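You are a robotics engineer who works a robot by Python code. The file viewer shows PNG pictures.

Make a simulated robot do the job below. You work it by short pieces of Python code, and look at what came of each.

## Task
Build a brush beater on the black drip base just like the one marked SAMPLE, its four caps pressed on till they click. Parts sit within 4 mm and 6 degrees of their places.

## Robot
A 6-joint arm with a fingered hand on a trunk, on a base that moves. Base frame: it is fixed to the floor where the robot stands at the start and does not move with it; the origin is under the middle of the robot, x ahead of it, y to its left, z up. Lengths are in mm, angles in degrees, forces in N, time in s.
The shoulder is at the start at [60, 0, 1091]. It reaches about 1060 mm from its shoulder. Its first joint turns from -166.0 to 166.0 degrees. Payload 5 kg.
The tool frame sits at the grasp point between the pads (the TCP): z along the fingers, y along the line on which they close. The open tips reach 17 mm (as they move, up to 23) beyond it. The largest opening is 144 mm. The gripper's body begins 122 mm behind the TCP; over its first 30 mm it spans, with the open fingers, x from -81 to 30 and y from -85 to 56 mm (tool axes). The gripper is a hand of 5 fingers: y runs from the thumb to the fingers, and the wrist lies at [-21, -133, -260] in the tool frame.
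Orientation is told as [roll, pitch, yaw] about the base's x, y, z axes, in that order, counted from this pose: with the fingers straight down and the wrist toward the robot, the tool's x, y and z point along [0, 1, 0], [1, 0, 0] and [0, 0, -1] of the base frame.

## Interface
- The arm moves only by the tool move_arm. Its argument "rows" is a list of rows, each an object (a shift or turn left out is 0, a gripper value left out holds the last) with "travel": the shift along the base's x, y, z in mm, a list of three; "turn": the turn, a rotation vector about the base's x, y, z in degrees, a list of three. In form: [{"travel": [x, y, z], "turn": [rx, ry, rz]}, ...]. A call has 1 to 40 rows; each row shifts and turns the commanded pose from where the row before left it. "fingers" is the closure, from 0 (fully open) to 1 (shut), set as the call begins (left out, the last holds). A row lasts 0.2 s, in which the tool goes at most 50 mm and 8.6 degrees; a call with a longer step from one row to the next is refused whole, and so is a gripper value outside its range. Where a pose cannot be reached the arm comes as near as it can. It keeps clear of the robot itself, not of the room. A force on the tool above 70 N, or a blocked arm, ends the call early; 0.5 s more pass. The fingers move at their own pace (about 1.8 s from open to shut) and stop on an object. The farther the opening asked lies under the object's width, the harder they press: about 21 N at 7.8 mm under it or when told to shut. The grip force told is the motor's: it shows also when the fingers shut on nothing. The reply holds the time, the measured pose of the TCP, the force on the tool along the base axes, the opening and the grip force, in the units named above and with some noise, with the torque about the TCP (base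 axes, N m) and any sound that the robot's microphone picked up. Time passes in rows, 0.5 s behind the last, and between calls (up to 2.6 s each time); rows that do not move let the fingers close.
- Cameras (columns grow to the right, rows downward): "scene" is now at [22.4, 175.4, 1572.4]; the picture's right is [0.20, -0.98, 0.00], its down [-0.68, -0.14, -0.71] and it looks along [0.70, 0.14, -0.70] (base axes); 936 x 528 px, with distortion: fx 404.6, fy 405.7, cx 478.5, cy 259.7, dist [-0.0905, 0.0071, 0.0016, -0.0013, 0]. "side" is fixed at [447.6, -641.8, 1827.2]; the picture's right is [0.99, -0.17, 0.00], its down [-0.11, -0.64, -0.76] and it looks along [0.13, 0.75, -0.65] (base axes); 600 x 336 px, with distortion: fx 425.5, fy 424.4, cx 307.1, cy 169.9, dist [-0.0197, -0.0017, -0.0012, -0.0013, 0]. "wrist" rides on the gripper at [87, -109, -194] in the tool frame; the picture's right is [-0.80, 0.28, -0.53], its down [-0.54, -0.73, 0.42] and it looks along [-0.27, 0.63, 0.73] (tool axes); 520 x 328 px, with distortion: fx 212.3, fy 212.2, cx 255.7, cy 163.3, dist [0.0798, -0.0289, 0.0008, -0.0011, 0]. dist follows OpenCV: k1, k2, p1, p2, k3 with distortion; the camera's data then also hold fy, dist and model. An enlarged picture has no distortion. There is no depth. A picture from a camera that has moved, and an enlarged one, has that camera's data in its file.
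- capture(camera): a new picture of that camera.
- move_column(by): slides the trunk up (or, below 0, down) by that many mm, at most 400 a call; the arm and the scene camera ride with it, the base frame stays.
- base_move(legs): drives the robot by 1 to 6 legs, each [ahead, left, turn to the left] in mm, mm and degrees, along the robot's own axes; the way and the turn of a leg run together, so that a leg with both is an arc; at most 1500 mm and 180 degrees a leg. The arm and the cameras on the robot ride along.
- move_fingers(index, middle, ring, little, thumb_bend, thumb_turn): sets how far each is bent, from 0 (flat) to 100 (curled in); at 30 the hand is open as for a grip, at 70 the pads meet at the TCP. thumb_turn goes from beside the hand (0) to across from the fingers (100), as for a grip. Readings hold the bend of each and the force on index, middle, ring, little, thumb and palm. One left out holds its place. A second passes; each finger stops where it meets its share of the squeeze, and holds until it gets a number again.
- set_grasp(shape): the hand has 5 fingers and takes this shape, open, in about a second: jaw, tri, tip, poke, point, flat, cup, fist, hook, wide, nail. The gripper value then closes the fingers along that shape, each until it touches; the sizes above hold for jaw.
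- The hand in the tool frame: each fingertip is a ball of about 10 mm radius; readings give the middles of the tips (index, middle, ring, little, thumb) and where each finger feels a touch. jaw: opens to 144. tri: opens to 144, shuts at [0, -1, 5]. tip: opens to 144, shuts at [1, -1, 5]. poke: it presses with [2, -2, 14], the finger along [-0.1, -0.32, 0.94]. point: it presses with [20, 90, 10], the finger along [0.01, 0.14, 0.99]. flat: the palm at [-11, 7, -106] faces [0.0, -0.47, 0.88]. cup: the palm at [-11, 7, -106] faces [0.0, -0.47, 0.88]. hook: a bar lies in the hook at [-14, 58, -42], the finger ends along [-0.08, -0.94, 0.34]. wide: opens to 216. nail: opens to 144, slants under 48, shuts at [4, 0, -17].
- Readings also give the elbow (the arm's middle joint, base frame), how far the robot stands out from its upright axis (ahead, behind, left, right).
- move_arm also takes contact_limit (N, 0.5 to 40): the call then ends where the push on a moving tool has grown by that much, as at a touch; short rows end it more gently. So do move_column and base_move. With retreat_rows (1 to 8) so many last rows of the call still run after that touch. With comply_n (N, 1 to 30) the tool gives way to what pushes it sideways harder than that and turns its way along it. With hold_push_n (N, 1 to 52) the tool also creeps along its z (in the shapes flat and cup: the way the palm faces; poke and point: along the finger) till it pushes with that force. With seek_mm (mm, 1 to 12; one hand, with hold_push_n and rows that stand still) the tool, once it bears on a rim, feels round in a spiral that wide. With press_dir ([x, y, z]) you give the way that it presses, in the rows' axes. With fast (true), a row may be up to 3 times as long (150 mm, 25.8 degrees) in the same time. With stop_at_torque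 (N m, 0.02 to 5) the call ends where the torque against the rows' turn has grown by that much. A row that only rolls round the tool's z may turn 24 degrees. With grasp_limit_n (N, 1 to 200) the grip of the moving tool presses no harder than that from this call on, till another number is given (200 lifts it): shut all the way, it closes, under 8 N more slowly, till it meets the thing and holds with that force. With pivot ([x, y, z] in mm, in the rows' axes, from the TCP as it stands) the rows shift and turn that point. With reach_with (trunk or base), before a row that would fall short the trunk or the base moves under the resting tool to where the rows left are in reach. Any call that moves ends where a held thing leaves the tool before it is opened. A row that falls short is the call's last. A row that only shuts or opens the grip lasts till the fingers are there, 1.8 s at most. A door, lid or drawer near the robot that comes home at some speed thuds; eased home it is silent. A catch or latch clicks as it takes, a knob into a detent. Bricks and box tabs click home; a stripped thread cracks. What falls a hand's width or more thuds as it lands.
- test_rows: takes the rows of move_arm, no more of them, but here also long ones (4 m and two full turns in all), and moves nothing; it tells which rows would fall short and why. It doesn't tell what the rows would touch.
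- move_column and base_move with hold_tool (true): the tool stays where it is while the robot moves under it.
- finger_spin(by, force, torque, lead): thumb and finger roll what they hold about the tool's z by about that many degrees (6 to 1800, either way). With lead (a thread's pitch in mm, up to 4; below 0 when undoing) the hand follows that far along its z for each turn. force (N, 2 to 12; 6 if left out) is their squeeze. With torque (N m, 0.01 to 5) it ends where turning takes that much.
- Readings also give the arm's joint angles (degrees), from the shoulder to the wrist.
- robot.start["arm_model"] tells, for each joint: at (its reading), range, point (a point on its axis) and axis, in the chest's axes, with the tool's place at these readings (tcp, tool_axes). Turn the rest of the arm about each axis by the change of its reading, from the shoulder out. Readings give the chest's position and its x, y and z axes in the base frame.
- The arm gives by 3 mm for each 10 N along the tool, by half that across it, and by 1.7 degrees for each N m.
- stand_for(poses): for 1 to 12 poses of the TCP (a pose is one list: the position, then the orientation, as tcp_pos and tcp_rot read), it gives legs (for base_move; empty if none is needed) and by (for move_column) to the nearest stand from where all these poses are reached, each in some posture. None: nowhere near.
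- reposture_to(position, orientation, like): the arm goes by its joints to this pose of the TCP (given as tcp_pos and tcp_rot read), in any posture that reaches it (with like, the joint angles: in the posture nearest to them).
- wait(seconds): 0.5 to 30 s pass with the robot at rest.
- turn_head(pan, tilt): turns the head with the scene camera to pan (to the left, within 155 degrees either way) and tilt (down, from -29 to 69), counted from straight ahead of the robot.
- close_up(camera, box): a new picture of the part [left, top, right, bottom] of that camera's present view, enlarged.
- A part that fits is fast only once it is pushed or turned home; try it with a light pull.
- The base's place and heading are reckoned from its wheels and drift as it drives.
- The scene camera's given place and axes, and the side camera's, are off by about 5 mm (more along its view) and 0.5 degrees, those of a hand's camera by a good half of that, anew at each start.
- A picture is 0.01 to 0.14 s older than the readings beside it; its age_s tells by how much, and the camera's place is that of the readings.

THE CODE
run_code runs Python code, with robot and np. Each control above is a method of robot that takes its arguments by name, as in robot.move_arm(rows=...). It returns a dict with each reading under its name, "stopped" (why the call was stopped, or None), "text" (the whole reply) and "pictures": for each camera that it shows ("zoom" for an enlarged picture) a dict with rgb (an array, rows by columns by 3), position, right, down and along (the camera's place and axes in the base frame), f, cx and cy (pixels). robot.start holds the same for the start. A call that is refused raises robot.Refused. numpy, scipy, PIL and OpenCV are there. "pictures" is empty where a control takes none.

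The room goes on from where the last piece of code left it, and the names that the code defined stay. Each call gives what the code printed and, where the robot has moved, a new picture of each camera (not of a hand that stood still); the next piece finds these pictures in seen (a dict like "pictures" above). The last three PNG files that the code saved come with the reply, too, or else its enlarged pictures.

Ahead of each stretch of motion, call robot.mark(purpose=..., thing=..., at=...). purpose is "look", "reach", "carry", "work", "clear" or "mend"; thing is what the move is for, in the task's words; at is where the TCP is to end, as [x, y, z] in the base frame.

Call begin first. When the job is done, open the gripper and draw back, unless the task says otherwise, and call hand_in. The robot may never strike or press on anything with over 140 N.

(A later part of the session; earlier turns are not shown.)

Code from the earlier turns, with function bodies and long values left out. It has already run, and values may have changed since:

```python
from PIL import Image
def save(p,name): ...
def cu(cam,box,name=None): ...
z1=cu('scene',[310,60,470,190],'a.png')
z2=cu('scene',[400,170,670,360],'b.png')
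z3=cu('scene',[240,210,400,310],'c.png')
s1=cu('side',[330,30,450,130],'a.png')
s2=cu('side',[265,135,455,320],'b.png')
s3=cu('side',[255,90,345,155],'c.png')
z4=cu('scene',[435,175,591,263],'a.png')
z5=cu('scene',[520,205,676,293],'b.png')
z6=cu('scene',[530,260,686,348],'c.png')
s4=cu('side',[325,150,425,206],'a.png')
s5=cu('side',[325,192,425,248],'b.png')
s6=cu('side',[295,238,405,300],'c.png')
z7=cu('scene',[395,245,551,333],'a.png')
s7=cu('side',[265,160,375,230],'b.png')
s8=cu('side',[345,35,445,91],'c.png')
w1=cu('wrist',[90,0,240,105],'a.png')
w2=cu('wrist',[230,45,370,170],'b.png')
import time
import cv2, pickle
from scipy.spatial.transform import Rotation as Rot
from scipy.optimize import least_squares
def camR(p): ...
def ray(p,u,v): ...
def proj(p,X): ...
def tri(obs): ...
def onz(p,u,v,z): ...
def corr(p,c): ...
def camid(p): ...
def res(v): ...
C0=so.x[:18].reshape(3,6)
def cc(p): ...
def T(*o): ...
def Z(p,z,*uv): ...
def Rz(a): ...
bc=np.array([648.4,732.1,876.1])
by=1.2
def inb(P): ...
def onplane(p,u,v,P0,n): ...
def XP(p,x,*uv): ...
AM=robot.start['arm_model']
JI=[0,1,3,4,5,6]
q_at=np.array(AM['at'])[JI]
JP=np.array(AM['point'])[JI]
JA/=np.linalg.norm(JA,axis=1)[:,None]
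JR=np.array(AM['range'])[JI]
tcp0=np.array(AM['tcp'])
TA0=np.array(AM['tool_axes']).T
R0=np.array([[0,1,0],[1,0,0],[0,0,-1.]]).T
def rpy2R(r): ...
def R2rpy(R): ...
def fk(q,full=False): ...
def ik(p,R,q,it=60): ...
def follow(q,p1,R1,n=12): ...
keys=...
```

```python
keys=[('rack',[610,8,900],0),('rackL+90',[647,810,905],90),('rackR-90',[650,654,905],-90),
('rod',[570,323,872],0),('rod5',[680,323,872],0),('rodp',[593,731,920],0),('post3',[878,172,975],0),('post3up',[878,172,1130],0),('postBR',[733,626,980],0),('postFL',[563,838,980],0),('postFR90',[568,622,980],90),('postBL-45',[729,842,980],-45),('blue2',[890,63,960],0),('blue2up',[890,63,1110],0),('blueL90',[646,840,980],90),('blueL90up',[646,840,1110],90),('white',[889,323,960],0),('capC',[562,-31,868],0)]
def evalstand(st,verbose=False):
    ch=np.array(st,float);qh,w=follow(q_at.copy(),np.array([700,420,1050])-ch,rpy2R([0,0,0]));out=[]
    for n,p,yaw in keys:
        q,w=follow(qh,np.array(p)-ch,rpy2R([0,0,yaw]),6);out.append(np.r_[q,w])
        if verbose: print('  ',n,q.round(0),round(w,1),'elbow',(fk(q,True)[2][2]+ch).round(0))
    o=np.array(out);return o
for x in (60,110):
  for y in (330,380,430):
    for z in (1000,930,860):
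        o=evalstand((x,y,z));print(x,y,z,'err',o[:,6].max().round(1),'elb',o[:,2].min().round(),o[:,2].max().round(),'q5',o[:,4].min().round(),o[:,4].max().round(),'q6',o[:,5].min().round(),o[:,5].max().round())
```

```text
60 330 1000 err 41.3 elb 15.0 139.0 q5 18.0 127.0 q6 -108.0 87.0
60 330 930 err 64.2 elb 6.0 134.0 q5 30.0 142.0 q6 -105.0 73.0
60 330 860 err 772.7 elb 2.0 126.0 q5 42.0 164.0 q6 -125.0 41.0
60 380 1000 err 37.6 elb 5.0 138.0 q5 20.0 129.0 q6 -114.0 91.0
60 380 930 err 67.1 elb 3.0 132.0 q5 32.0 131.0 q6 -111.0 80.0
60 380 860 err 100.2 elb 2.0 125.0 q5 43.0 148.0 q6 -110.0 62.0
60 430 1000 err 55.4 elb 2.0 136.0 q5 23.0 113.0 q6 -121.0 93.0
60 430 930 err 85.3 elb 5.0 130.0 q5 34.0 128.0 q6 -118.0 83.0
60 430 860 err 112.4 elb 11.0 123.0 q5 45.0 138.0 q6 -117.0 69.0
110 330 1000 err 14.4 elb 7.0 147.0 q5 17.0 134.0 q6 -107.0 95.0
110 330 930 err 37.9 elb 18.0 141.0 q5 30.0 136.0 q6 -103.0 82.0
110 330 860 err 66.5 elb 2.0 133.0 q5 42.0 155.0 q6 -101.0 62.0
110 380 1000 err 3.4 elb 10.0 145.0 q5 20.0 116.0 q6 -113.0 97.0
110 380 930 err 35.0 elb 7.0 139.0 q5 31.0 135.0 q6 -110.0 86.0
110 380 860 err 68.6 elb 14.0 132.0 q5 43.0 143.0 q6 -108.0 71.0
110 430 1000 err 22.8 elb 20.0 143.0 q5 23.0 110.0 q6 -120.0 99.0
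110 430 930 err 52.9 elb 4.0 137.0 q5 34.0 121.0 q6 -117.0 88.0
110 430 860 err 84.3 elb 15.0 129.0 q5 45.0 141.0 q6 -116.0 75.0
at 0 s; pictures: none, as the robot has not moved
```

```python
P0=robot.start['pictures']
print(Z(P0['side'],852,(250,91),(283,335),(512,308)))
print(Z(P0['scene'],852,(180,296),(297,170),(659,211),(688,371)))
print(Z(P0['wrist'],852,(10,0),(290,186)))
print('floor',Z(P0['wrist'],0,(60,165),(250,255),(200,290)))
print('shelf',Z(P0['scene'],1021,(259,160),(432,177),(298,125)))
a=cu('wrist',[0,0,330,328],'a.png');b=cu('side',[0,20,300,336],'b.png');c=cu('side',[110,55,230,150],'c.png')
print(robot.stand_for(poses=[[610,8,900,0,0,0],[647,810,905,0,0,90],[650,654,905,0,0,-90],[890,63,1110,0,0,0],[646,840,1110,0,0,90],[570,323,872,0,0,0]]))
```

```text
[[ 479.15 1032.51  852.  ]
 [ 479.21 -129.36  852.  ]
 [1065.14 -157.4   852.  ]]
[[ 475.45 1032.59  852.  ]
 [1060.22 1040.21  852.  ]
 [1066.11 -153.32  852.  ]
 [ 516.26 -153.61  852.  ]]
[[473.62 957.27 852.  ]
 [483.4  278.87 852.  ]]
floor [[ 516.35  997.25    0.  ]
 [ 550.19 -104.3     0.  ]
 [ 278.56  116.63    0.  ]]
shelf [[ 846.18  977.56 1021.  ]
 [ 847.87  474.49 1021.  ]
 [1063.15  982.44 1021.  ]]
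{'stopped': None, 'text': 'legs: [[75.0, 300.0, 0.0]]\nby: 0.0', 'legs': [[75.0, 300.0, 0.0]], 'by': 0.0, 'pictures': {}}
at 0 s; pictures: scene, wrist, side, a.png, b.png, c.png
```

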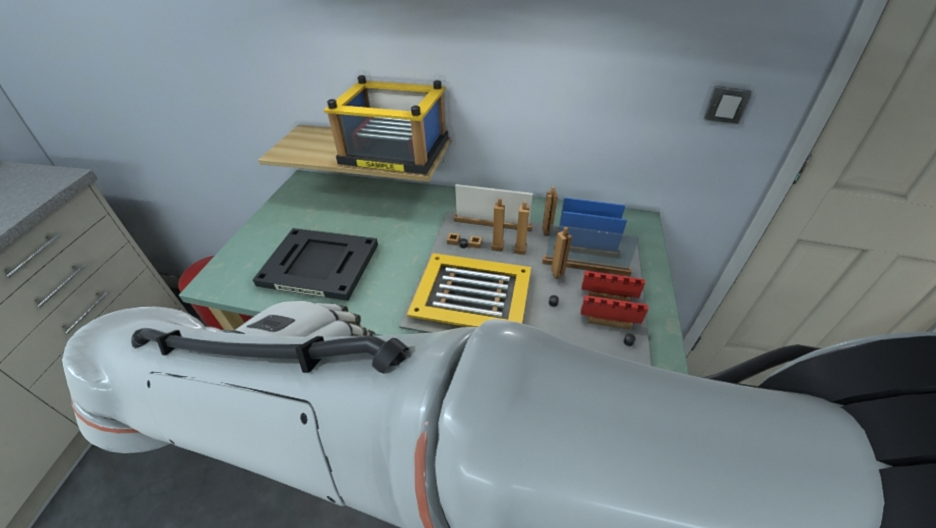

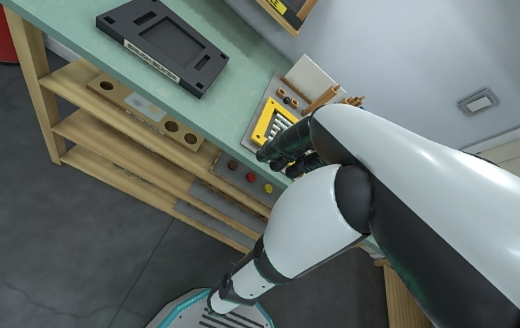

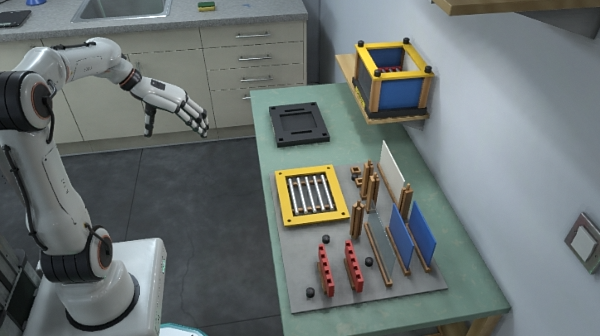

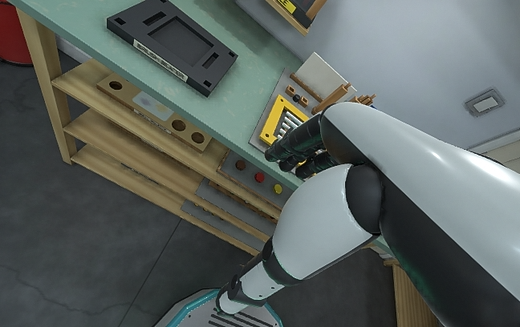

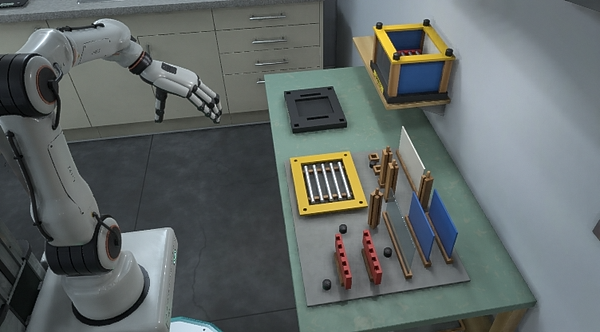

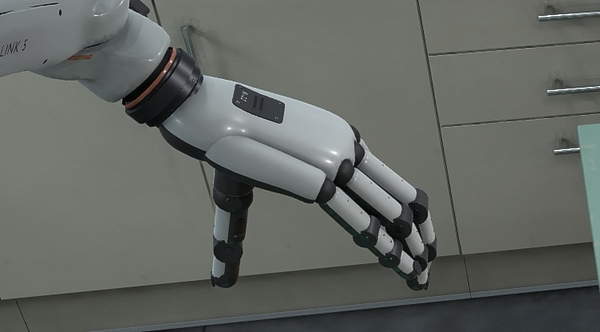

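```python
from scipy.ndimage import map_coordinates,gaussian_filter
def rect(cx,cy,w,h,z):
    c=[[cx-w/2,cy-h/2,z],[cx+w/2,cy-h/2,z],[cx+w/2,cy+h/2,z],[cx-w/2,cy+h/2,z]]
    return [[c[i],c[(i+1)%4]] for i in range(4)]
def boxe(cx,cy,w,h,z0,z1,bottom=True):
    e=rect(cx,cy,w,h,z1)+(rect(cx,cy,w,h,z0) if bottom else [])
    return e+[[[cx+a*w/2,cy+b*h/2,z0],[cx+a*w/2,cy+b*h/2,z1]] for a in(-1,1) for b in(-1,1)]
def circ(cx,cy,r,z,n=16):
    t=np.linspace(0,2*np.pi,n+1);r=r*2/(1+np.cos(np.pi/n));c=np.c_[cx+r*np.cos(t),cy+r*np.sin(t),z+0*t]
    return [[c[i],c[i+1]] for i in range(n)]
def bx(cx,cy,w,h,z0,z1): return [[cx-w/2,cy-h/2,z0],[cx+w/2,cy+h/2,z1]]
D=dict(bw=200,bl=250,bh=24,sx=83,sy=108,sw=17,sly=78,sll=81,slw=14.5,ww=131,wl=116,fw=200,fl=250,fh=8,fiw=138,fil=188,fhole=5.75,
       pw=24,ph=120,gw=6,gd=7,tw=16,tl=16,rl=134,rt=13,rh=49,rtl=79,rth=16,pk=13.5,pkd=9,pkh=12,pitch=27.5,Ll=204,Sl=154,pt=4,pH=119)
# local frames: z=0 at the top face
def shape(kind,D):
    if kind=='base':
        e=boxe(0,0,D['bw'],D['bl'],-D['bh'],0,False)+rect(0,0,D['ww'],D['wl'],0)
        for a in(-1,1):
            e+=rect(0,a*D['sly'],D['sll'],D['slw'],0)
            for b in(-1,1): e+=rect(a*D['sx'],b*D['sy'],D['sw'],D['sw'],0)
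        s=[bx(0,0,D['bw'],D['bl'],-D['bh'],0)]
    elif kind=='frame':
        e=boxe(0,0,D['fw'],D['fl'],-D['fh'],0)+rect(0,0,D['fiw'],D['fil'],0);s=[]
        w=(D['fw']-D['fiw'])/2;l=(D['fl']-D['fil'])/2
        for a in(-1,1):
            s+=[bx(a*(D['fw']-w)/2,0,w,D['fl'],-D['fh'],0),bx(0,a*(D['fl']-l)/2,D['fw'],l,-D['fh'],0)]
            for b in(-1,1): e+=circ(a*D['sx'],b*D['sy'],D['fhole'],0,12)
    elif kind=='post':  # grooves face +x and -y
        h=D['pw']/2;g=D['gw']/2;d=h-D['gd'];H=-D['ph']
        o=[(-h,-h),(-g,-h),(-g,-d),(g,-d),(g,-h),(h,-h),(h,-g),(d,-g),(d,g),(h,g),(h,h),(-h,h)]
        e=[]
        for i,(x,y) in enumerate(o):
            x2,y2=o[(i+1)%12]
            if i not in(1,2,3,6,7,8): e+=[[[x,y,0],[x2,y2,0]],[[x,y,H],[x2,y2,H]]]
            if i not in(2,3,7,8): e+=[[[x,y,0],[x,y,H]]]
        t=D['tw'];e+=rect(0,0,t,t,H-D['tl'])+[[[a*t/2,b*t/2,H],[a*t/2,b*t/2,H-D['tl']]] for a in(-1,1) for b in(-1,1)]
        s=[bx(0,0,2*h,2*h,H,0),bx(0,0,t,t,H-D['tl'],H),bx(0,0,10,10,0,22)]
    elif kind=='rack':  # long along y, pockets face -x
        t=D['rt'];l=D['rl'];H=-D['rh'];k=D['pk']/2
        e=boxe(0,0,t,l,H,0);del e[3]
        ys=[-l/2]
        for i in range(-2,3):
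            y=i*D['pitch'];ys+=[y-k,y+k];xb=-t/2+D['pkd']
            e+=[[[xb,y-k,0],[xb,y+k,0]],[[-t/2,y-k,-D['pkh']],[-t/2,y+k,-D['pkh']]]]
            for b in(-k,k): e+=[[[-t/2,y+b,0],[xb,y+b,0]],[[-t/2,y+b,0],[-t/2,y+b,-D['pkh']]]]
        ys+=[l/2]
        e+=[[[-t/2,ys[2*i],0],[-t/2,ys[2*i+1],0]] for i in range(6)]
        s=[bx(0,0,t,l,H,0),bx(0,0,t,D['rtl'],H-D['rth'],H)]
    elif kind in('long','short'):
        l=D['Ll'] if kind=='long' else D['Sl']
        e=boxe(0,0,D['pt'],l,-D['pH'],0);s=[bx(0,0,D['pt'],l,-D['pH'],0)]
    return np.array(e,float),np.array(s,float)
def pose(v): return np.array(v[:3],float),Rot.from_euler('xyz',v[3:6],degrees=True).as_matrix()
def hidden(o,X,solids):
    h=np.zeros(len(X),bool)
    for t,R,S in solids:
        ol=(o-t)@R;Xl=(X-t)@R;d=Xl-ol;d[np.abs(d)<1e-9]=1e-9
        for lo,hi in S:
            a=(lo+.15-ol)/d;b=(hi-.15-ol)/d
            t0=np.minimum(a,b).max(1);t1=np.maximum(a,b).min(1)
            h|=(t0<t1)&(t0<1)&(t1>0)
    return h
def prep(p):
    if '_g' not in p: p['_g']=gaussian_filter(np.sqrt(np.asarray(p['rgb'],float)+4)*16,(.7,.7,0))
    return p['_g']
def assoc(p,pc,E,solids,w=4,step=7,thr=2.0,mask=None):
    g=prep(p);H,W=g.shape[:2];idx=[];tt=[]
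    dep=(E-pc['position'])@np.array(pc['along'])
    A=proj(pc,E[:,0]);B=proj(pc,E[:,1]);L=np.linalg.norm(B-A,axis=1)
    for i in range(len(E)):
        if L[i]<3 or dep[i].min()<30 or L[i]>5000: continue
        n=max(1,int((L[i]-6)/step));m=min(.5,4/L[i])
        t=np.linspace(m,1-m,n) if n>1 else [.5];idx+=[i]*len(t);tt+=list(t)
    if not idx: return np.zeros(0,int),np.zeros(0),np.zeros((0,2)),np.zeros((0,2))
    idx=np.array(idx);tt=np.array(tt);X=E[idx,0]+(E[idx,1]-E[idx,0])*tt[:,None];U=proj(pc,X)
    ok=(U[:,0]>w+4)&(U[:,0]<W-w-5)&(U[:,1]>w+4)&(U[:,1]<H-w-5)&~hidden(np.array(pc['position']),X,solids)
    if mask is not None: ok&=~mask(pc,X,U)
    idx,tt,U=idx[ok],tt[ok],U[ok];d=((B-A)/np.maximum(L,1e-6)[:,None])[idx];n=np.c_[-d[:,1],d[:,0]]
    s=np.arange(-w-1,w+1.01,.5);a=np.arange(-2,2.1,1)
    G=U[:,None,None]+s[None,:,None,None]*n[:,None,None]+a[None,None,:,None]*d[:,None,None]
    V=np.stack([map_coordinates(g[...,c],[G[...,1],G[...,0]],order=1,mode='nearest').mean(2) for c in range(3)],-1)
    gr=np.linalg.norm(V[:,2:]-V[:,:-2],axis=2)/1.73;s2=s[1:-1]
    pk=(gr[:,1:-1]>=gr[:,:-2])&(gr[:,1:-1]>gr[:,2:])&(gr[:,1:-1]>thr)
    sc=np.where(pk,np.sqrt(gr[:,1:-1])*np.exp(-(s2[1:-1]/w)**2),0);j=sc.argmax(1)+1 if len(sc) else np.zeros(0,int);r=np.arange(len(j));ok=sc.max(1)>0 if len(sc) else np.zeros(0,bool)
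    y0,y1,y2=gr[r,j-1],gr[r,j],gr[r,j+1];off=s2[j]+.5*.5*(y0-y2)/np.minimum(y0-2*y1+y2,-1e-9)
    return idx[ok],tt[ok],(U+off[:,None]*n)[ok],n[ok]
def fit(build,x0,sig,pics,ws=(6,4,2.5),mask=None,verbose=True,thr=2.0,step=7):
    """build(x)->(edges,solids,[corrected cameras]); sig: prior sd of each parameter"""
    x0=np.array(x0,float);x=x0.copy();sig=np.array(sig,float)
    for w in ws:
        E,S,cams=build(x);As=[assoc(p,c,E,S,w,step,thr,mask) for p,c in zip(pics,cams)]
        def r(x,split=False):
            E,S,cams=build(x);o=[]
            for c,(i,t,U,n) in zip(cams,As):
                o.append(((proj(c,E[i,0]+(E[i,1]-E[i,0])*t[:,None])-U)*n).sum(1) if len(i) else np.zeros(0))
            if split: return o
            e=np.concatenate(o);k=max(.5,w/5);e=np.sign(e)*k*np.sqrt(np.log1p((e/k)**2))
            return np.r_[e,(x-x0)/sig]
        so=least_squares(r,x,x_scale=np.minimum(sig,1),max_nfev=15);x=so.x
    o=r(x,True);sd=np.sqrt(np.diag(np.linalg.inv(so.jac.T@so.jac)))
    if verbose: print('n',[len(e) for e in o],'med',[round(float(np.median(np.abs(e))),2) if len(e) else None for e in o])
    return x,sd
def overlay(p,pc,E,S,name,scale=1,col=(255,0,255)):
    im=np.ascontiguousarray(np.asarray(p['rgb']).astype(np.uint8));im=cv2.resize(im,None,fx=scale,fy=scale,interpolation=cv2.INTER_CUBIC)
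    for a,b in E:
        if ((np.array([a,b])-pc['position'])@np.array(pc['along'])).min()<30: continue
        L=np.linalg.norm(np.diff(proj(pc,[a,b]),axis=0))*scale;t=np.linspace(0,1,int(min(400,max(2,L/5))))[:,None];X=a+(b-a)*t
        U=proj(pc,X)[~hidden(np.array(pc['position']),X,S)]
        for u,v in (U+.5)*scale-.5:
            if 0<=u<im.shape[1]-1 and 0<=v<im.shape[0]-1: im[int(round(v)),int(round(u))]=col
    Image.fromarray(im).save(name)
OB=dict(base=('base',[648.4,732.1,876.1,0,0,1.2]),frame=('frame',[625,322.7,877,0,0,0]),
 p1=('post',[799.3,293,993,0,0,0]),p2=('post',[799.5,233.3,993,0,0,0]),p3=('post',[878.5,172,993,0,0,193]),p4=('post',[724,133.5,993,0,0,-55]),
 r1=('rack',[610.3,8.3,922,0,0,0]),r2=('rack',[686,8.3,922,0,0,0]),white=('long',[888.9,323.4,976,0,0,0]),clear=('long',[774.3,63.5,976,0,0,0]),b1=('short',[830.5,63.5,976,0,0,0]),b2=('short',[890.2,63.5,976,0,0,0]))
def scene_model(OB,D,only=None):
    E=[];S=[]
    for k,(kind,v) in OB.items():
        e,s=shape(kind,D);t,R=pose(v);S.append((t,R,s))
        if only is None or k in only: E.append(e@R.T+t)
    return np.concatenate(E),S
E,S=scene_model(OB,D)
overlay(z4,cc(z4),E,S,'a.png');overlay(z6,cc(z6),E,S,'b.png');overlay(s5,cc(s5),E,S,'c.png',1.5)
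```

```text
at 0 s; pictures: a.png, b.png, c.png
```

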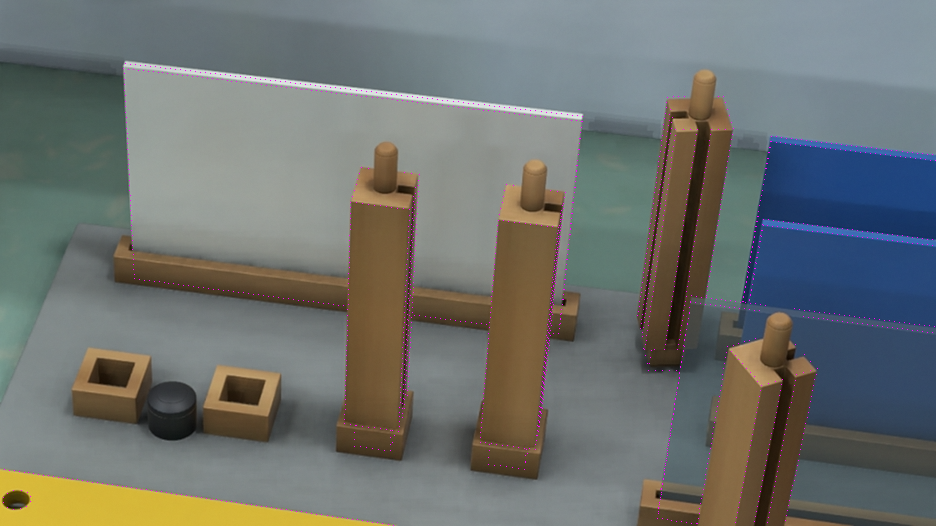

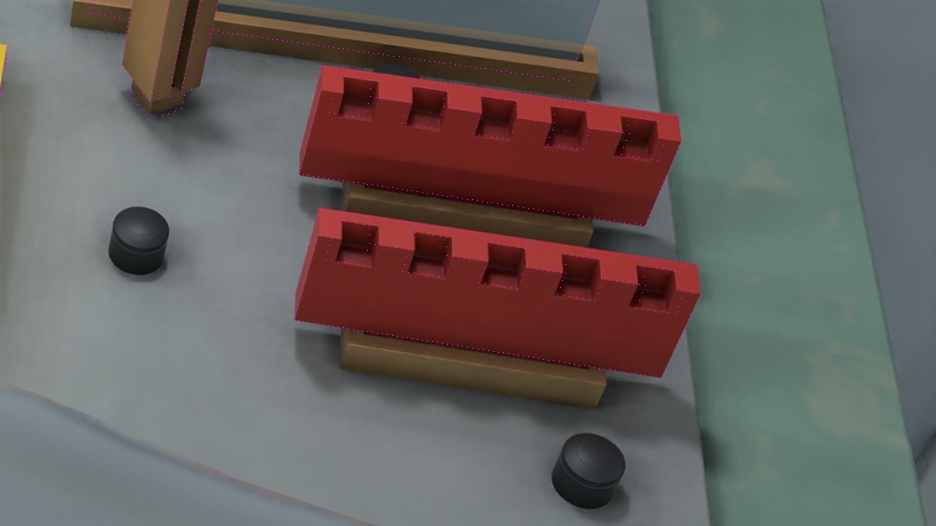

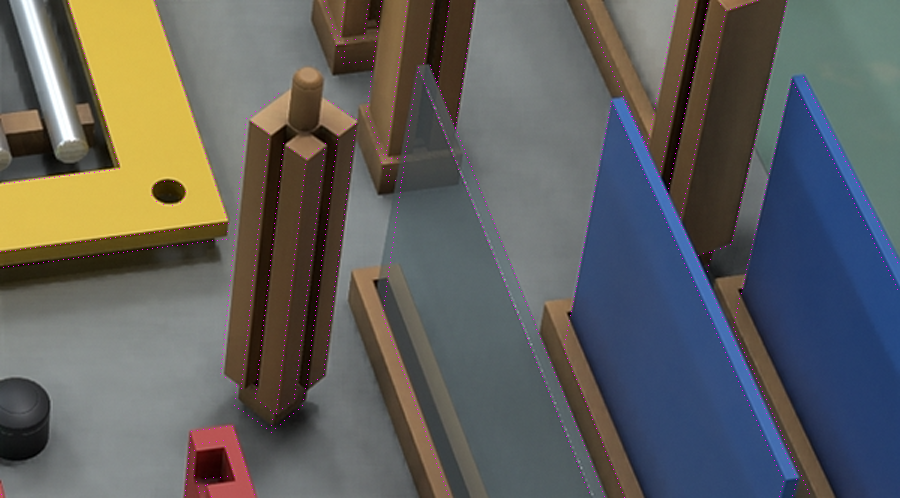

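```python
def holders(OBh):
    S=[]
    for k,(kind,v) in OBh.items():
        t=np.array([v[0],v[1],0.])
        if k in('p1','p2'): S.append((t,np.eye(3),np.array([bx(0,0,28,28,857,873)])))
        if kind in('long','short'): S.append((t,np.eye(3),np.array([bx(0,0,15,(204 if kind=='long' else 154)+11,857,873)])))
        if kind=='rack': S.append((t,np.eye(3),np.array([bx(0,0,24,92,857,872)])))
    return S
HS=holders(OB)
pics0=[z3,z4,z5,z6,z7,s3,s4,s5,s6,s7,w1,w2]
dk=['bw','bl','bh','sx','sy','sw','sly','sll','slw','ww','wl','fw','fl','fh','fiw','fil','fhole','pw','ph','gw','tw','tl','rl','rt','rh','pk','pkd','pkh','pitch','Ll','Sl','pt']
ok_=list(OB)
def unpack(x):
    C=x[:18].reshape(3,6);o={};i=18
    for k in ok_:
        v=list(OB[k][1]);v[0],v[1],v[2],v[5]=x[i:i+4];i+=4;o[k]=(OB[k][0],v)
    d=dict(D);d.update(zip(dk,x[i:]));return C,o,d
def build(x):
    C,o,d=unpack(x);E,S=scene_model(o,d);return E,S+HS,[corr(p,C[camid(p)]) for p in pics0]
x0=np.r_[C0.ravel(),np.concatenate([[OB[k][1][i] for i in(0,1,2,5)] for k in ok_]),[D[k] for k in dk]]
sig=np.r_[[5,5,5,.5,.5,.5]*2,[2.5]*3,[.3]*3,[2,2,2,3]*len(ok_),[1.]*len(dk)]
def handmask0(pc,X,U):
    if pc is not None and abs(pc['position'][2]-1263)<10 and pc['rgb'] is w2['rgb']:
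        return (U[:,1]>330-(U[:,0]-100)*.85)&(U[:,1]>148)|((U[:,0]>140)&(U[:,1]>270))
    if pc['rgb'] is z7['rgb']: return (U[:,1]>435)&(U[:,0]>380)
    return np.zeros(len(U),bool)
t0=time.time();x,sd=fit(build,x0,sig,pics0,ws=(4,3,2),mask=handmask0);print(time.time()-t0)
C1,OB1,D1=unpack(x);print(C1)
for k in OB1: print(k,np.array(OB1[k][1]))
print({k:round(D1[k],2) for k in dk})
```

```text
n [488, 1212, 1164, 544, 590, 272, 465, 707, 321, 697, 261, 228] med [0.07, 0.25, 0.16, 0.14, 0.08, 0.13, 0.08, 0.16, 0.19, 0.12, 0.07, 0.13]
34.62127900123596
[[-3.63  3.21  3.96  0.29 -0.2   0.11]
 [ 1.58  0.21 -3.08 -0.13 -0.    0.07]
 [-1.02  0.03 -0.93  0.04  0.06 -0.14]]
base [648.32 732.57 875.32   0.     0.     1.38]
frame [624.63 322.61 877.36   0.     0.     0.18]
p1 [799.54 293.24 993.     0.     0.     0.06]
p2 [799.66 233.1  993.02   0.     0.     0.19]
p3 [878.57 172.07 991.83   0.     0.   194.45]
p4 [724.37 133.07 992.12   0.     0.   -55.72]
r1 [610.55   7.74 923.37   0.     0.     0.16]
r2 [685.46   8.02 923.3    0.     0.     0.13]
white [889.64 323.72 976.1    0.     0.     0.13]
clear [773.76  63.26 976.24   0.     0.     0.12]
b1 [830.45  63.62 976.15   0.     0.     0.08]
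b2 [890.68  63.58 975.76   0.     0.     0.22]
{'bw': np.float64(199.67), 'bl': np.float64(249.75), 'bh': np.float64(24.0), 'sx': np.float64(82.85), 'sy': np.float64(107.97), 'sw': np.float64(16.62), 'sly': np.float64(78.01), 'sll': np.float64(80.56), 'slw': np.float64(14.72), 'ww': np.float64(131.85), 'wl': np.float64(116.16), 'fw': np.float64(199.45), 'fl': np.float64(249.63), 'fh': np.float64(7.68), 'fiw': np.float64(137.82), 'fil': np.float64(188.01), 'fhole': np.float64(5.7), 'pw': np.float64(23.66), 'ph': np.float64(119.72), 'gw': np.float64(5.31), 'tw': np.float64(15.77), 'tl': np.float64(16.13), 'rl': np.float64(133.56), 'rt': np.float64(13.83), 'rh': np.float64(49.37), 'pk': np.float64(13.05), 'pkd': np.float64(8.88), 'pkh': np.float64(12.14), 'pitch': np.float64(25.97), 'Ll': np.float64(204.47), 'Sl': np.float64(154.51), 'pt': np.float64(4.27)}
at 0 s; pictures: none, as the robot has not moved
```

```python
print('kitchen',Z(P0['side'],0,(100,152),(240,138),(10,160)))
LOG=[]
def show(r,keys=('tcp_pos','tcp_rot','wrist_force','moment','grip_width','gripper_force','finger forces')):
    global last
    last=r;LOG.append(r)
    print('t',r['time_s'],'stop:',r['stopped'],*[f"{k}={r[k]}" for k in keys if k in r])
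    known=set(robot.start.keys())
    ex=[l for l in r['text'].split('\n') if l.split(':')[0] not in known]
    if ex: print('   >>',ex)
    return r
robot.mark(purpose='reach',thing='red rack',at=[363,842,1070])
r=show(robot.base_move(legs=[[122,378,0]]));print(r['text'])
r=show(robot.turn_head(pan=-8,tilt=52))
```

```text
kitchen [[ -569.25  1851.2      0.  ]
 [  390.6   1853.9      0.  ]
 [-1157.32  1861.3      0.  ]]
t 2.5 stop: None tcp_pos=[362.1, 843.2, 1070.8] tcp_rot=[-0.2, 0.0, 0.2] wrist_force=[-0.3, -0.6, 0.4] moment=[0.0, -0.01, 0.01] grip_width=143.5 gripper_force=0.0 finger forces=[0.0, 0.0, 0.0, 0.1, 0.0, 0.1]
time_s: 2.5
tcp_pos: [362.1, 843.2, 1070.8]
tcp_rot: [-0.2, 0.0, 0.2]
wrist_force: [-0.3, -0.6, 0.4]
moment: [0.0, -0.01, 0.01]
grip_width: 143.5
gripper_force: 0.0
shape: jaw
bend: [30.0, 30.0, 30.0, 30.0, 30.0, 97.0]
finger forces: [0.0, 0.0, 0.0, 0.1, 0.0, 0.1]
fingertips: [[9.5, 80.1, 5.5], [-15.7, 82.0, 5.7], [-38.4, 82.3, -0.2], [-60.8, 80.6, -26.3], [0.2, -83.2, 3.2]]
joint angles: [-84.1, 0.9, 0.0, 110.4, -63.4, 82.6, 75.0]
elbow: [188.4, 424.3, 1443.4]
trunk travel left (down, up): [-500.0, 90.0]
robot x, y, heading: [126.0, 381.6, 0.4]
stands out: [346.0, 319.0, 566.0, 319.0]
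chest position: [124.8, 381.2, 1090.0]
chest axes: [[1.0, 0.0043, 0.0003], [-0.0043, 1.0, -0.0012], [-0.0003, 0.0012, 1.0]]
head pan, tilt: [11.8, 44.4]
t 3.8 stop: None tcp_pos=[361.1, 843.5, 1070.0] tcp_rot=[-0.2, 0.0, 0.3] wrist_force=[0.2, 0.3, -0.3] moment=[0.02, 0.02, 0.02] grip_width=143.5 gripper_force=0.1 finger forces=[0.0, 0.0, 0.1, 0.0, 0.0, 0.1]
at 4 s; pictures: scene, wrist, side
```

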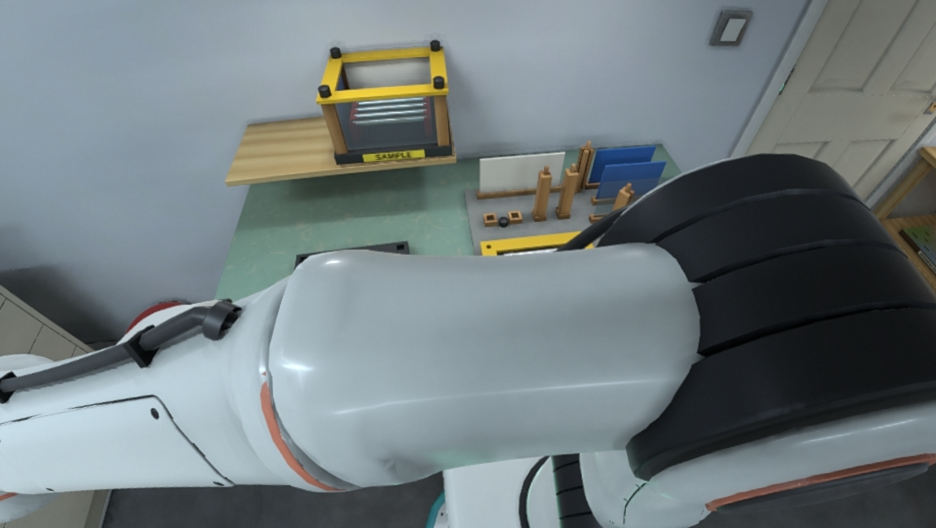

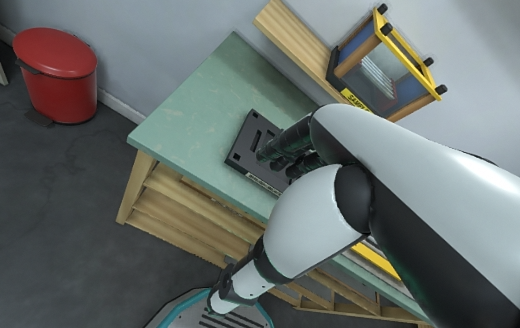

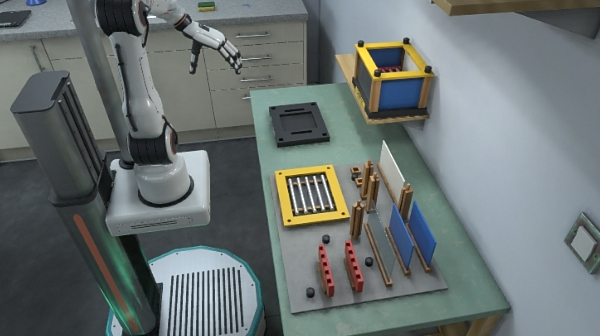

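```python
zs=cu('scene',[300,35,480,170],'a.png')
ws_=cu('wrist',[310,0,460,125],'b.png')
wb=cu('wrist',[190,95,320,205],'c.png')
for i in range(5):
    r=robot.capture(camera='wrist');print({k:r.get(k) for k in('time_s','tcp_pos','tcp_rot','chest position')},r['pictures']['wrist']['position'],r['pictures']['wrist']['along'])
print(r['text'])
print(seen['scene']['position'],seen['scene']['along'])
```

```text
{'time_s': None, 'tcp_pos': None, 'tcp_rot': None, 'chest position': None} [ 253.   930.3 1263. ] [ 0.63 -0.27 -0.73]
{'time_s': None, 'tcp_pos': None, 'tcp_rot': None, 'chest position': None} [ 253.   930.3 1263. ] [ 0.63 -0.27 -0.73]
{'time_s': None, 'tcp_pos': None, 'tcp_rot': None, 'chest position': None} [ 253.   930.3 1263. ] [ 0.63 -0.27 -0.73]
{'time_s': None, 'tcp_pos': None, 'tcp_rot': None, 'chest position': None} [ 253.   930.3 1263. ] [ 0.63 -0.27 -0.73]
{'time_s': None, 'tcp_pos': None, 'tcp_rot': None, 'chest position': None} [ 253.   930.3 1263. ] [ 0.63 -0.27 -0.73]
taken
[ 141.   527.3 1561.6] [ 0.61 -0.08 -0.79]
at 4 s; pictures: a.png, b.png, c.png
```

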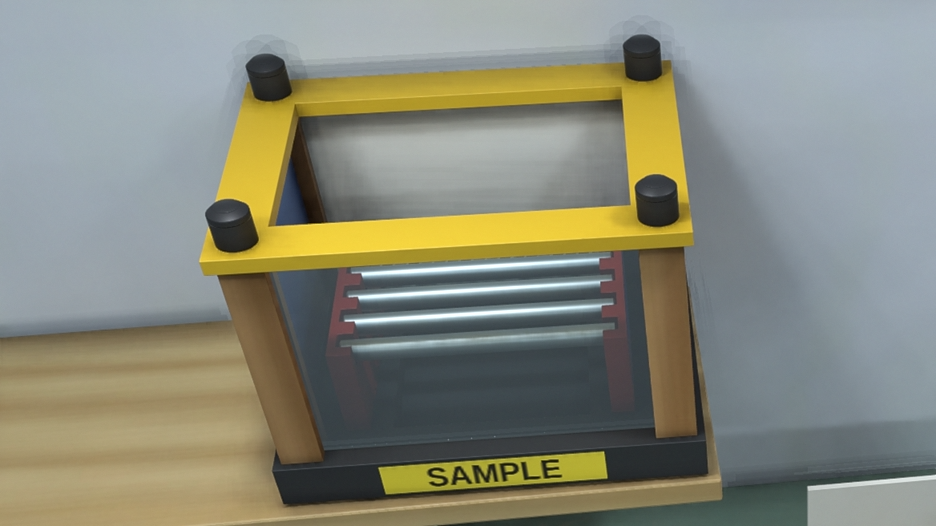

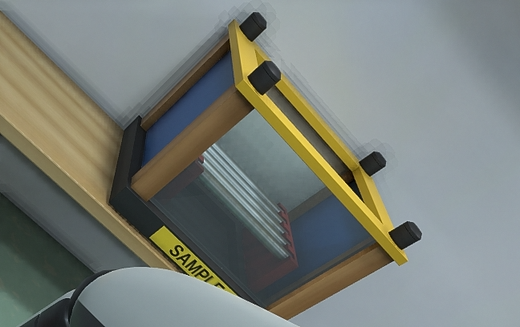

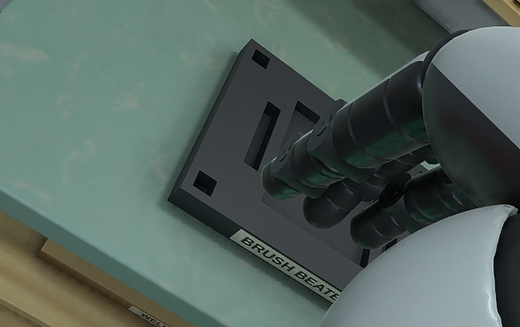

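```python
from scipy.interpolate import CubicSpline,PchipInterpolator
def cur(r=None):
    r=r or last;return np.array(r['tcp_pos'],float),rpy2R(r['tcp_rot'])
CMD=[*cur()]
def mkrows(wps,start=None,vmax=42,wmax=7.5,nmin=2,ease=True):
    """wps: list of (pos, rpy or matrix or None); smooth path from the commanded pose"""
    p0,Ra=start or CMD;P=[np.array(p0,float)];Rs=[Ra]
    for w in wps:
        P.append(np.array(w[0],float));o=w[1]
        Rs.append(Rs[-1] if o is None else (np.array(o) if np.shape(o)==(3,3) else rpy2R(o)))
    P=np.array(P);rv=[np.zeros(3)]
    for a,b in zip(Rs[:-1],Rs[1:]): rv.append(Rot.from_matrix(b@Ra.T).as_rotvec())
    rv=np.degrees(np.array(rv));Y=np.c_[P/vmax,rv/wmax]
    d=np.maximum(np.linalg.norm(np.diff(Y[:,:3],axis=0),axis=1),np.linalg.norm(np.diff(Y[:,3:],axis=0),axis=1))+1e-6
    s=np.r_[0,np.cumsum(d)];f=PchipInterpolator(s,Y) if len(s)>2 else (lambda u:Y[0]+np.outer(u/s[-1],Y[1]-Y[0]))
    u=np.linspace(0,s[-1],600);Yd=f(u);dd=np.maximum(np.linalg.norm(np.diff(Yd[:,:3],axis=0),axis=1),np.linalg.norm(np.diff(Yd[:,3:],axis=0),axis=1))+1e-9
    L=np.r_[0,np.cumsum(dd)];n=max(nmin,int(np.ceil(L[-1])))
    while True:
        w=np.ones(n)
        if ease and n>=3:
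            k=np.arange(n);w=np.minimum(1,np.minimum((k+1)/2.5,(n-k)/3.))
        if L[-1]/w.sum()<=1.0: break
        n+=1
    Yk=f(np.interp(np.r_[0,np.cumsum(w)]/w.sum()*L[-1],L,u));Pk=Yk[:,:3]*vmax;Rk=Rot.from_rotvec(np.radians(Yk[:,3:]*wmax))
    rows=[dict(travel=[float(v) for v in Pk[i+1]-Pk[i]],turn=[float(v) for v in np.degrees((Rk[i+1]*Rk[i].inv()).as_rotvec())]) for i in range(n)]
    return rows,(P[-1],Rs[-1])
def go(wps,vmax=42,wmax=7.5,nmin=2,ease=True,still=0,test=True,**kw):
    rows,end=mkrows(wps,None,vmax,wmax,nmin,ease);rows+=[dict(travel=[0,0,0])]*still
    if test:
        t=robot.test_rows(rows=rows)['text']
        if 'short' in t.lower() and not t.lower().startswith('all'): print('TEST',t)
    r=show(robot.move_arm(rows=rows,**kw))
    CMD[:]=list(end) if r['stopped'] is None else list(cur(r))
    print('   cmd',CMD[0],R2rpy(CMD[1]),'err',cur(r)[0]-CMD[0],'rows',len(rows))
    return r
rows,_=mkrows([([520,480,1075],[0,0,0]),([590,130,1050],None),([610,12,985],None)])
print(len(rows),robot.test_rows(rows=rows)['text'])
robot.mark(purpose='reach',thing='red rack',at=[610,12,985])
r=show(robot.set_grasp(shape='tri'));print(r['fingertips'],r['bend'])
r=go([([520,480,1075],[0,0,0]),([590,130,1050],None),([610,12,985],None)],fingers=0.68,test=False);print(r['fingertips'],r['bend'],r['joint angles'])
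```

```text
24 would fall short: row 11, 12, 13, 14, 15, 16, 17, 18, 19, 20, 21, 22, 23, 24 (row 11: the arm would meet the robot's body; short by 36.0 mm and 0.0 degrees; another posture of the arm reaches the last pose; with reach_with the robot looks for a place from which the rows are in reach)
fingertips at the last pose, as now bent (base frame): [[692.0, 19.0, 981.0], [693.0, -6.0, 980.0], [694.0, -29.0, 986.0], [691.0, -51.0, 1012.0], [528.0, 10.0, 983.0]]
t 4.7 stop: None tcp_pos=[361.0, 843.5, 1070.2] tcp_rot=[-0.2, 0.0, 0.2] wrist_force=[0.2, 0.0, 0.6] moment=[0.0, 0.01, 0.0] grip_width=142.0 gripper_force=0.0 finger forces=[0.0, 0.0, 0.0, 0.0, 0.1, 0.0]
[[12.6, 80.9, 4.2], [-12.0, 82.6, 6.5], [-35.6, -10.8, -73.2], [-52.4, -13.2, -81.2], [0.2, -83.2, 3.2]] [31.0, 30.0, 93.0, 94.0, 31.0, 97.0]
t 7.2 stop: None tcp_pos=[514.4, 500.1, 1076.4] tcp_rot=[0.3, 0.3, 0.1] wrist_force=[-0.1, -0.1, 0.3] moment=[0.0, -0.02, -0.01] grip_width=47.3 gripper_force=0.0 finger forces=[0.1, 0.0, 0.0, 0.0, 0.0, 0.1]
   >> ["out of reach, approached as far as the arm can: row 11 (row 11: the arm would meet the robot's body; short by 35.0 mm and 0.0 degrees)", "joints allow a turn about the tool's z of: [200.0, 0.0]"]
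   cmd [610.  12. 985.] [0. 0. 0.] err [-95.6 488.1  91.4] rows 24
[[11.1, 32.8, 5.9], [-12.4, 33.1, 5.3], [-34.7, -10.6, -78.4], [-51.9, -10.5, -87.4], [-0.4, -33.8, 4.2]] [57.0, 57.0, 95.0, 96.0, 57.0, 100.0] [-25.9, -38.3, 0.0, 141.6, -35.1, 52.3, 23.2]
at 7 s; pictures: scene, wrist, side
```

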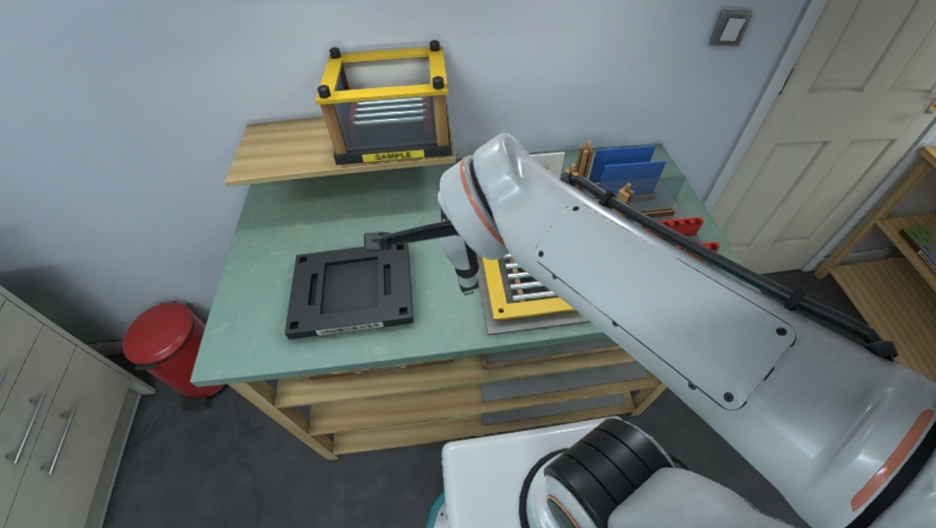

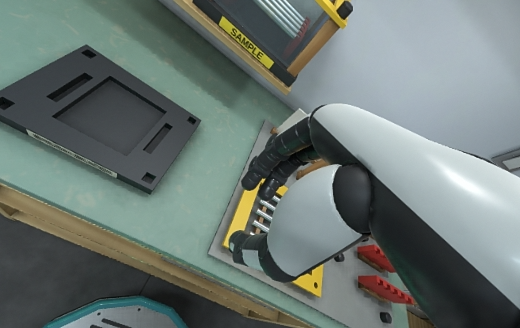

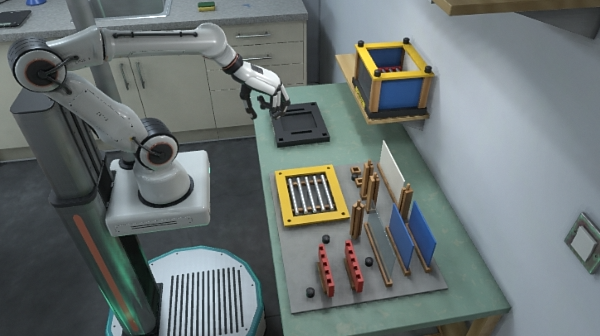

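```python
CMD[:]=list(cur())
def shot(cam,box,name=None):
    p=dict(cu(cam,box,name));p['cam']=cam;p['moved']=True;p['shot']=len(LOG);p['rd']=last;return p
A1=[shot('scene',[275,235,431,345],'a.png'),shot('scene',[570,135,730,260]),shot('scene',[470,250,590,335]),
    shot('wrist',[0,35,205,200],'b.png'),shot('wrist',[195,150,420,328],'c.png')]
ws_['cam']='wrist';wb=dict(wb);wb.update(cam='wrist',moved=True,shot=2,rd=LOG[1])
for p in pics0: p.update(cam=['scene','side','wrist'][camid(p)],moved=False,shot=0,rd=robot.start)
for p in [w1,wb,A1[3]]:
    t,R=cur(p['rd']);print((p['position']-t)@R,np.degrees(Rot.from_matrix(R.T@camR(p)).as_rotvec()))
```

```text
[  87.76 -108.16 -194.04] [-34.99  45.8  142.24]
[  86.69 -107.64 -193.3 ] [-35.04  46.07 142.2 ]
[  87.4  -109.06 -192.78] [-34.96  46.01 142.22]
at 7 s; pictures: a.png, b.png, c.png
```

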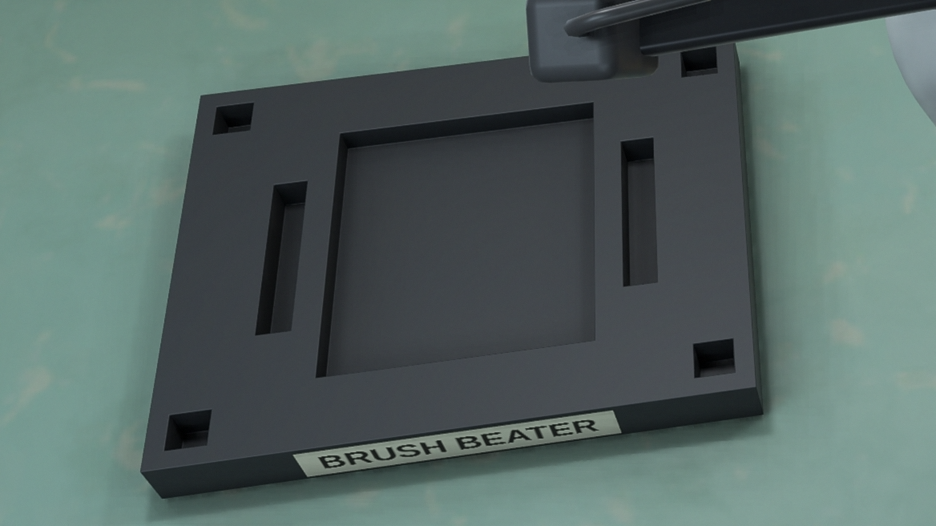

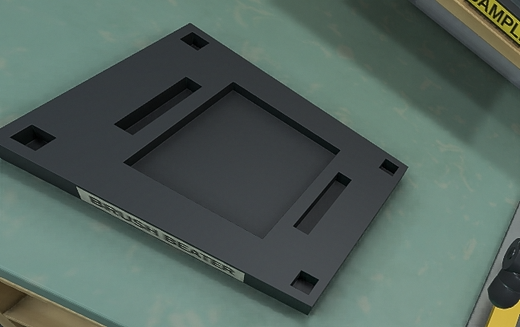

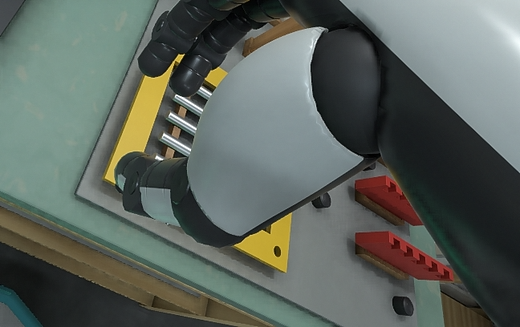

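```python
def segdist(o,X,a,b):
    # distance between segments o->X (many) and a->b
    d1=X-o;d2=b-a;r=o-a;A=(d1*d1).sum(1);e=d2@d2+1e-9;f=d2@r;c=d1@r;B=d1@d2
    s=np.clip((B*f-c*e)/np.maximum(A*e-B*B,1e-9),0,1);t=np.clip((B*s+f)/e,0,1);s=np.clip((B*t-c)/A,0,1)
    return np.linalg.norm(o+d1*s[:,None]-(a+d2*t[:,None]),axis=1)
HP=np.array([(308,108),(335,99),(380,117),(520,174),(520,328),(420,328),(370,243),(320,268),(285,288),(262,275),(262,213),(290,182),(318,158)],np.float32)
WN=robot.start['pictures']['wrist']
def robotmask(pc,X,U):
    rd=pc['rd'];t,R=cur(rd);tips=np.array(rd['fingertips']);o=np.array(pc['position'],float)
    if pc['cam']=='wrist':
        full=dict(WN);full.update({k:pc[k] for k in('position','right','down','along')})
        u=proj(full,X);m=np.array([cv2.pointPolygonTest(HP,(float(a),float(b)),False)>=0 for a,b in u],bool)
        u0=proj(dict(WN,**{k:pc['raw'][k] for k in('position','right','down','along')}),tips@R.T+t)
        for i,b,rad in((0,(312,132),17),(1,(320,155),15),(4,(295,248),20)):
            a=u0[i];b=np.array(b,float);s=np.clip((u-a)@(b-a)/((b-a)@(b-a)),0,1);m|=np.linalg.norm(u-a-s[:,None]*(b-a),axis=1)<rad+6*s
        return m
    q=np.array(rd['joint angles'])[JI];P=fk(q,True)[2]@np.array(rd['chest axes'])+rd['chest position']
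    L=lambda v:R@np.array(v,float)+t
    caps=[(P[1],P[2],85),(P[2],P[4],70),(P[4],L([-21,-75,-190]),65),(L([-21,-75,-190]),L([-20,20,-100]),62),(L([87,-109,-194]),L([-21,-100,-230]),35)]
    for i in range(4):
        kn=L([tips[i][0],max(tips[i][1]+15,52),-50]);caps+=[(L(tips[i]),kn,15),(kn,L([tips[i][0],25,-105]),17)]
    caps+=[(L(tips[4]),L([0,-62,-60]),16),(L([0,-62,-60]),L([0,-50,-150]),24)]
    m=np.zeros(len(X),bool)
    for a,b,rad in caps: m|=segdist(o,X,a,b)<rad
    return m
def corrm(p,c,W=None,n=None):
    """mount correction in the camera's frame; W: reckoned frame -> world"""
    q=dict(p);q['raw']=p;R=camR(p);x=np.array(p['position'],float)+R@c[:3];R=R@Rot.from_rotvec(np.radians(c[3:6])).as_matrix()
    if n is not None: x=x+n[:3];R=Rot.from_rotvec(np.radians(n[3:6])).as_matrix()@R
    if W is not None:
        Rw=Rot.from_rotvec(np.radians(W[3:6])).as_matrix();c0=np.array([125,380,900.]);x=Rw@(x-c0)+c0+W[:3];R=Rw@R
    q['position']=x;q['right'],q['down'],q['along']=R.T;return q
CI=dict(scene=0,side=1,wrist=2)
M0=np.array([np.r_[camR(p).T@C1[i,:3],camR(p).T@C1[i,3:]] for i,p in enumerate([z3,s3,w1])])
for p in pics0+A1+[wb]: prep(p)
E,S=scene_model(OB1,D1);S=S+HS
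# the drive's offset first
pp=A1+[wb]
def b1(x): return E,S,[corrm(p,M0[CI[p['cam']]],np.r_[x[:3],0,0,x[3]]) for p in pp]
xw,sd=fit(b1,np.zeros(4),[8,8,2,.8],pp,ws=(20,12,8,5),mask=robotmask,step=14);print(xw,sd)
cs=b1(xw)[2];overlay(pp[0],cs[0],E,S,'a.png');overlay(pp[3],cs[3],E,S,'b.png',1.6);overlay(pp[1],cs[1],E,S,'c.png')
```

```text
n [218, 74, 17, 140, 64, 47] med [0.36, 0.28, 0.42, 0.82, 1.0, 0.79]
[-4.04 -2.42 -0.29  0.  ] [0.12 0.09 0.13 0.01]
at 7 s; pictures: a.png, b.png, c.png
```

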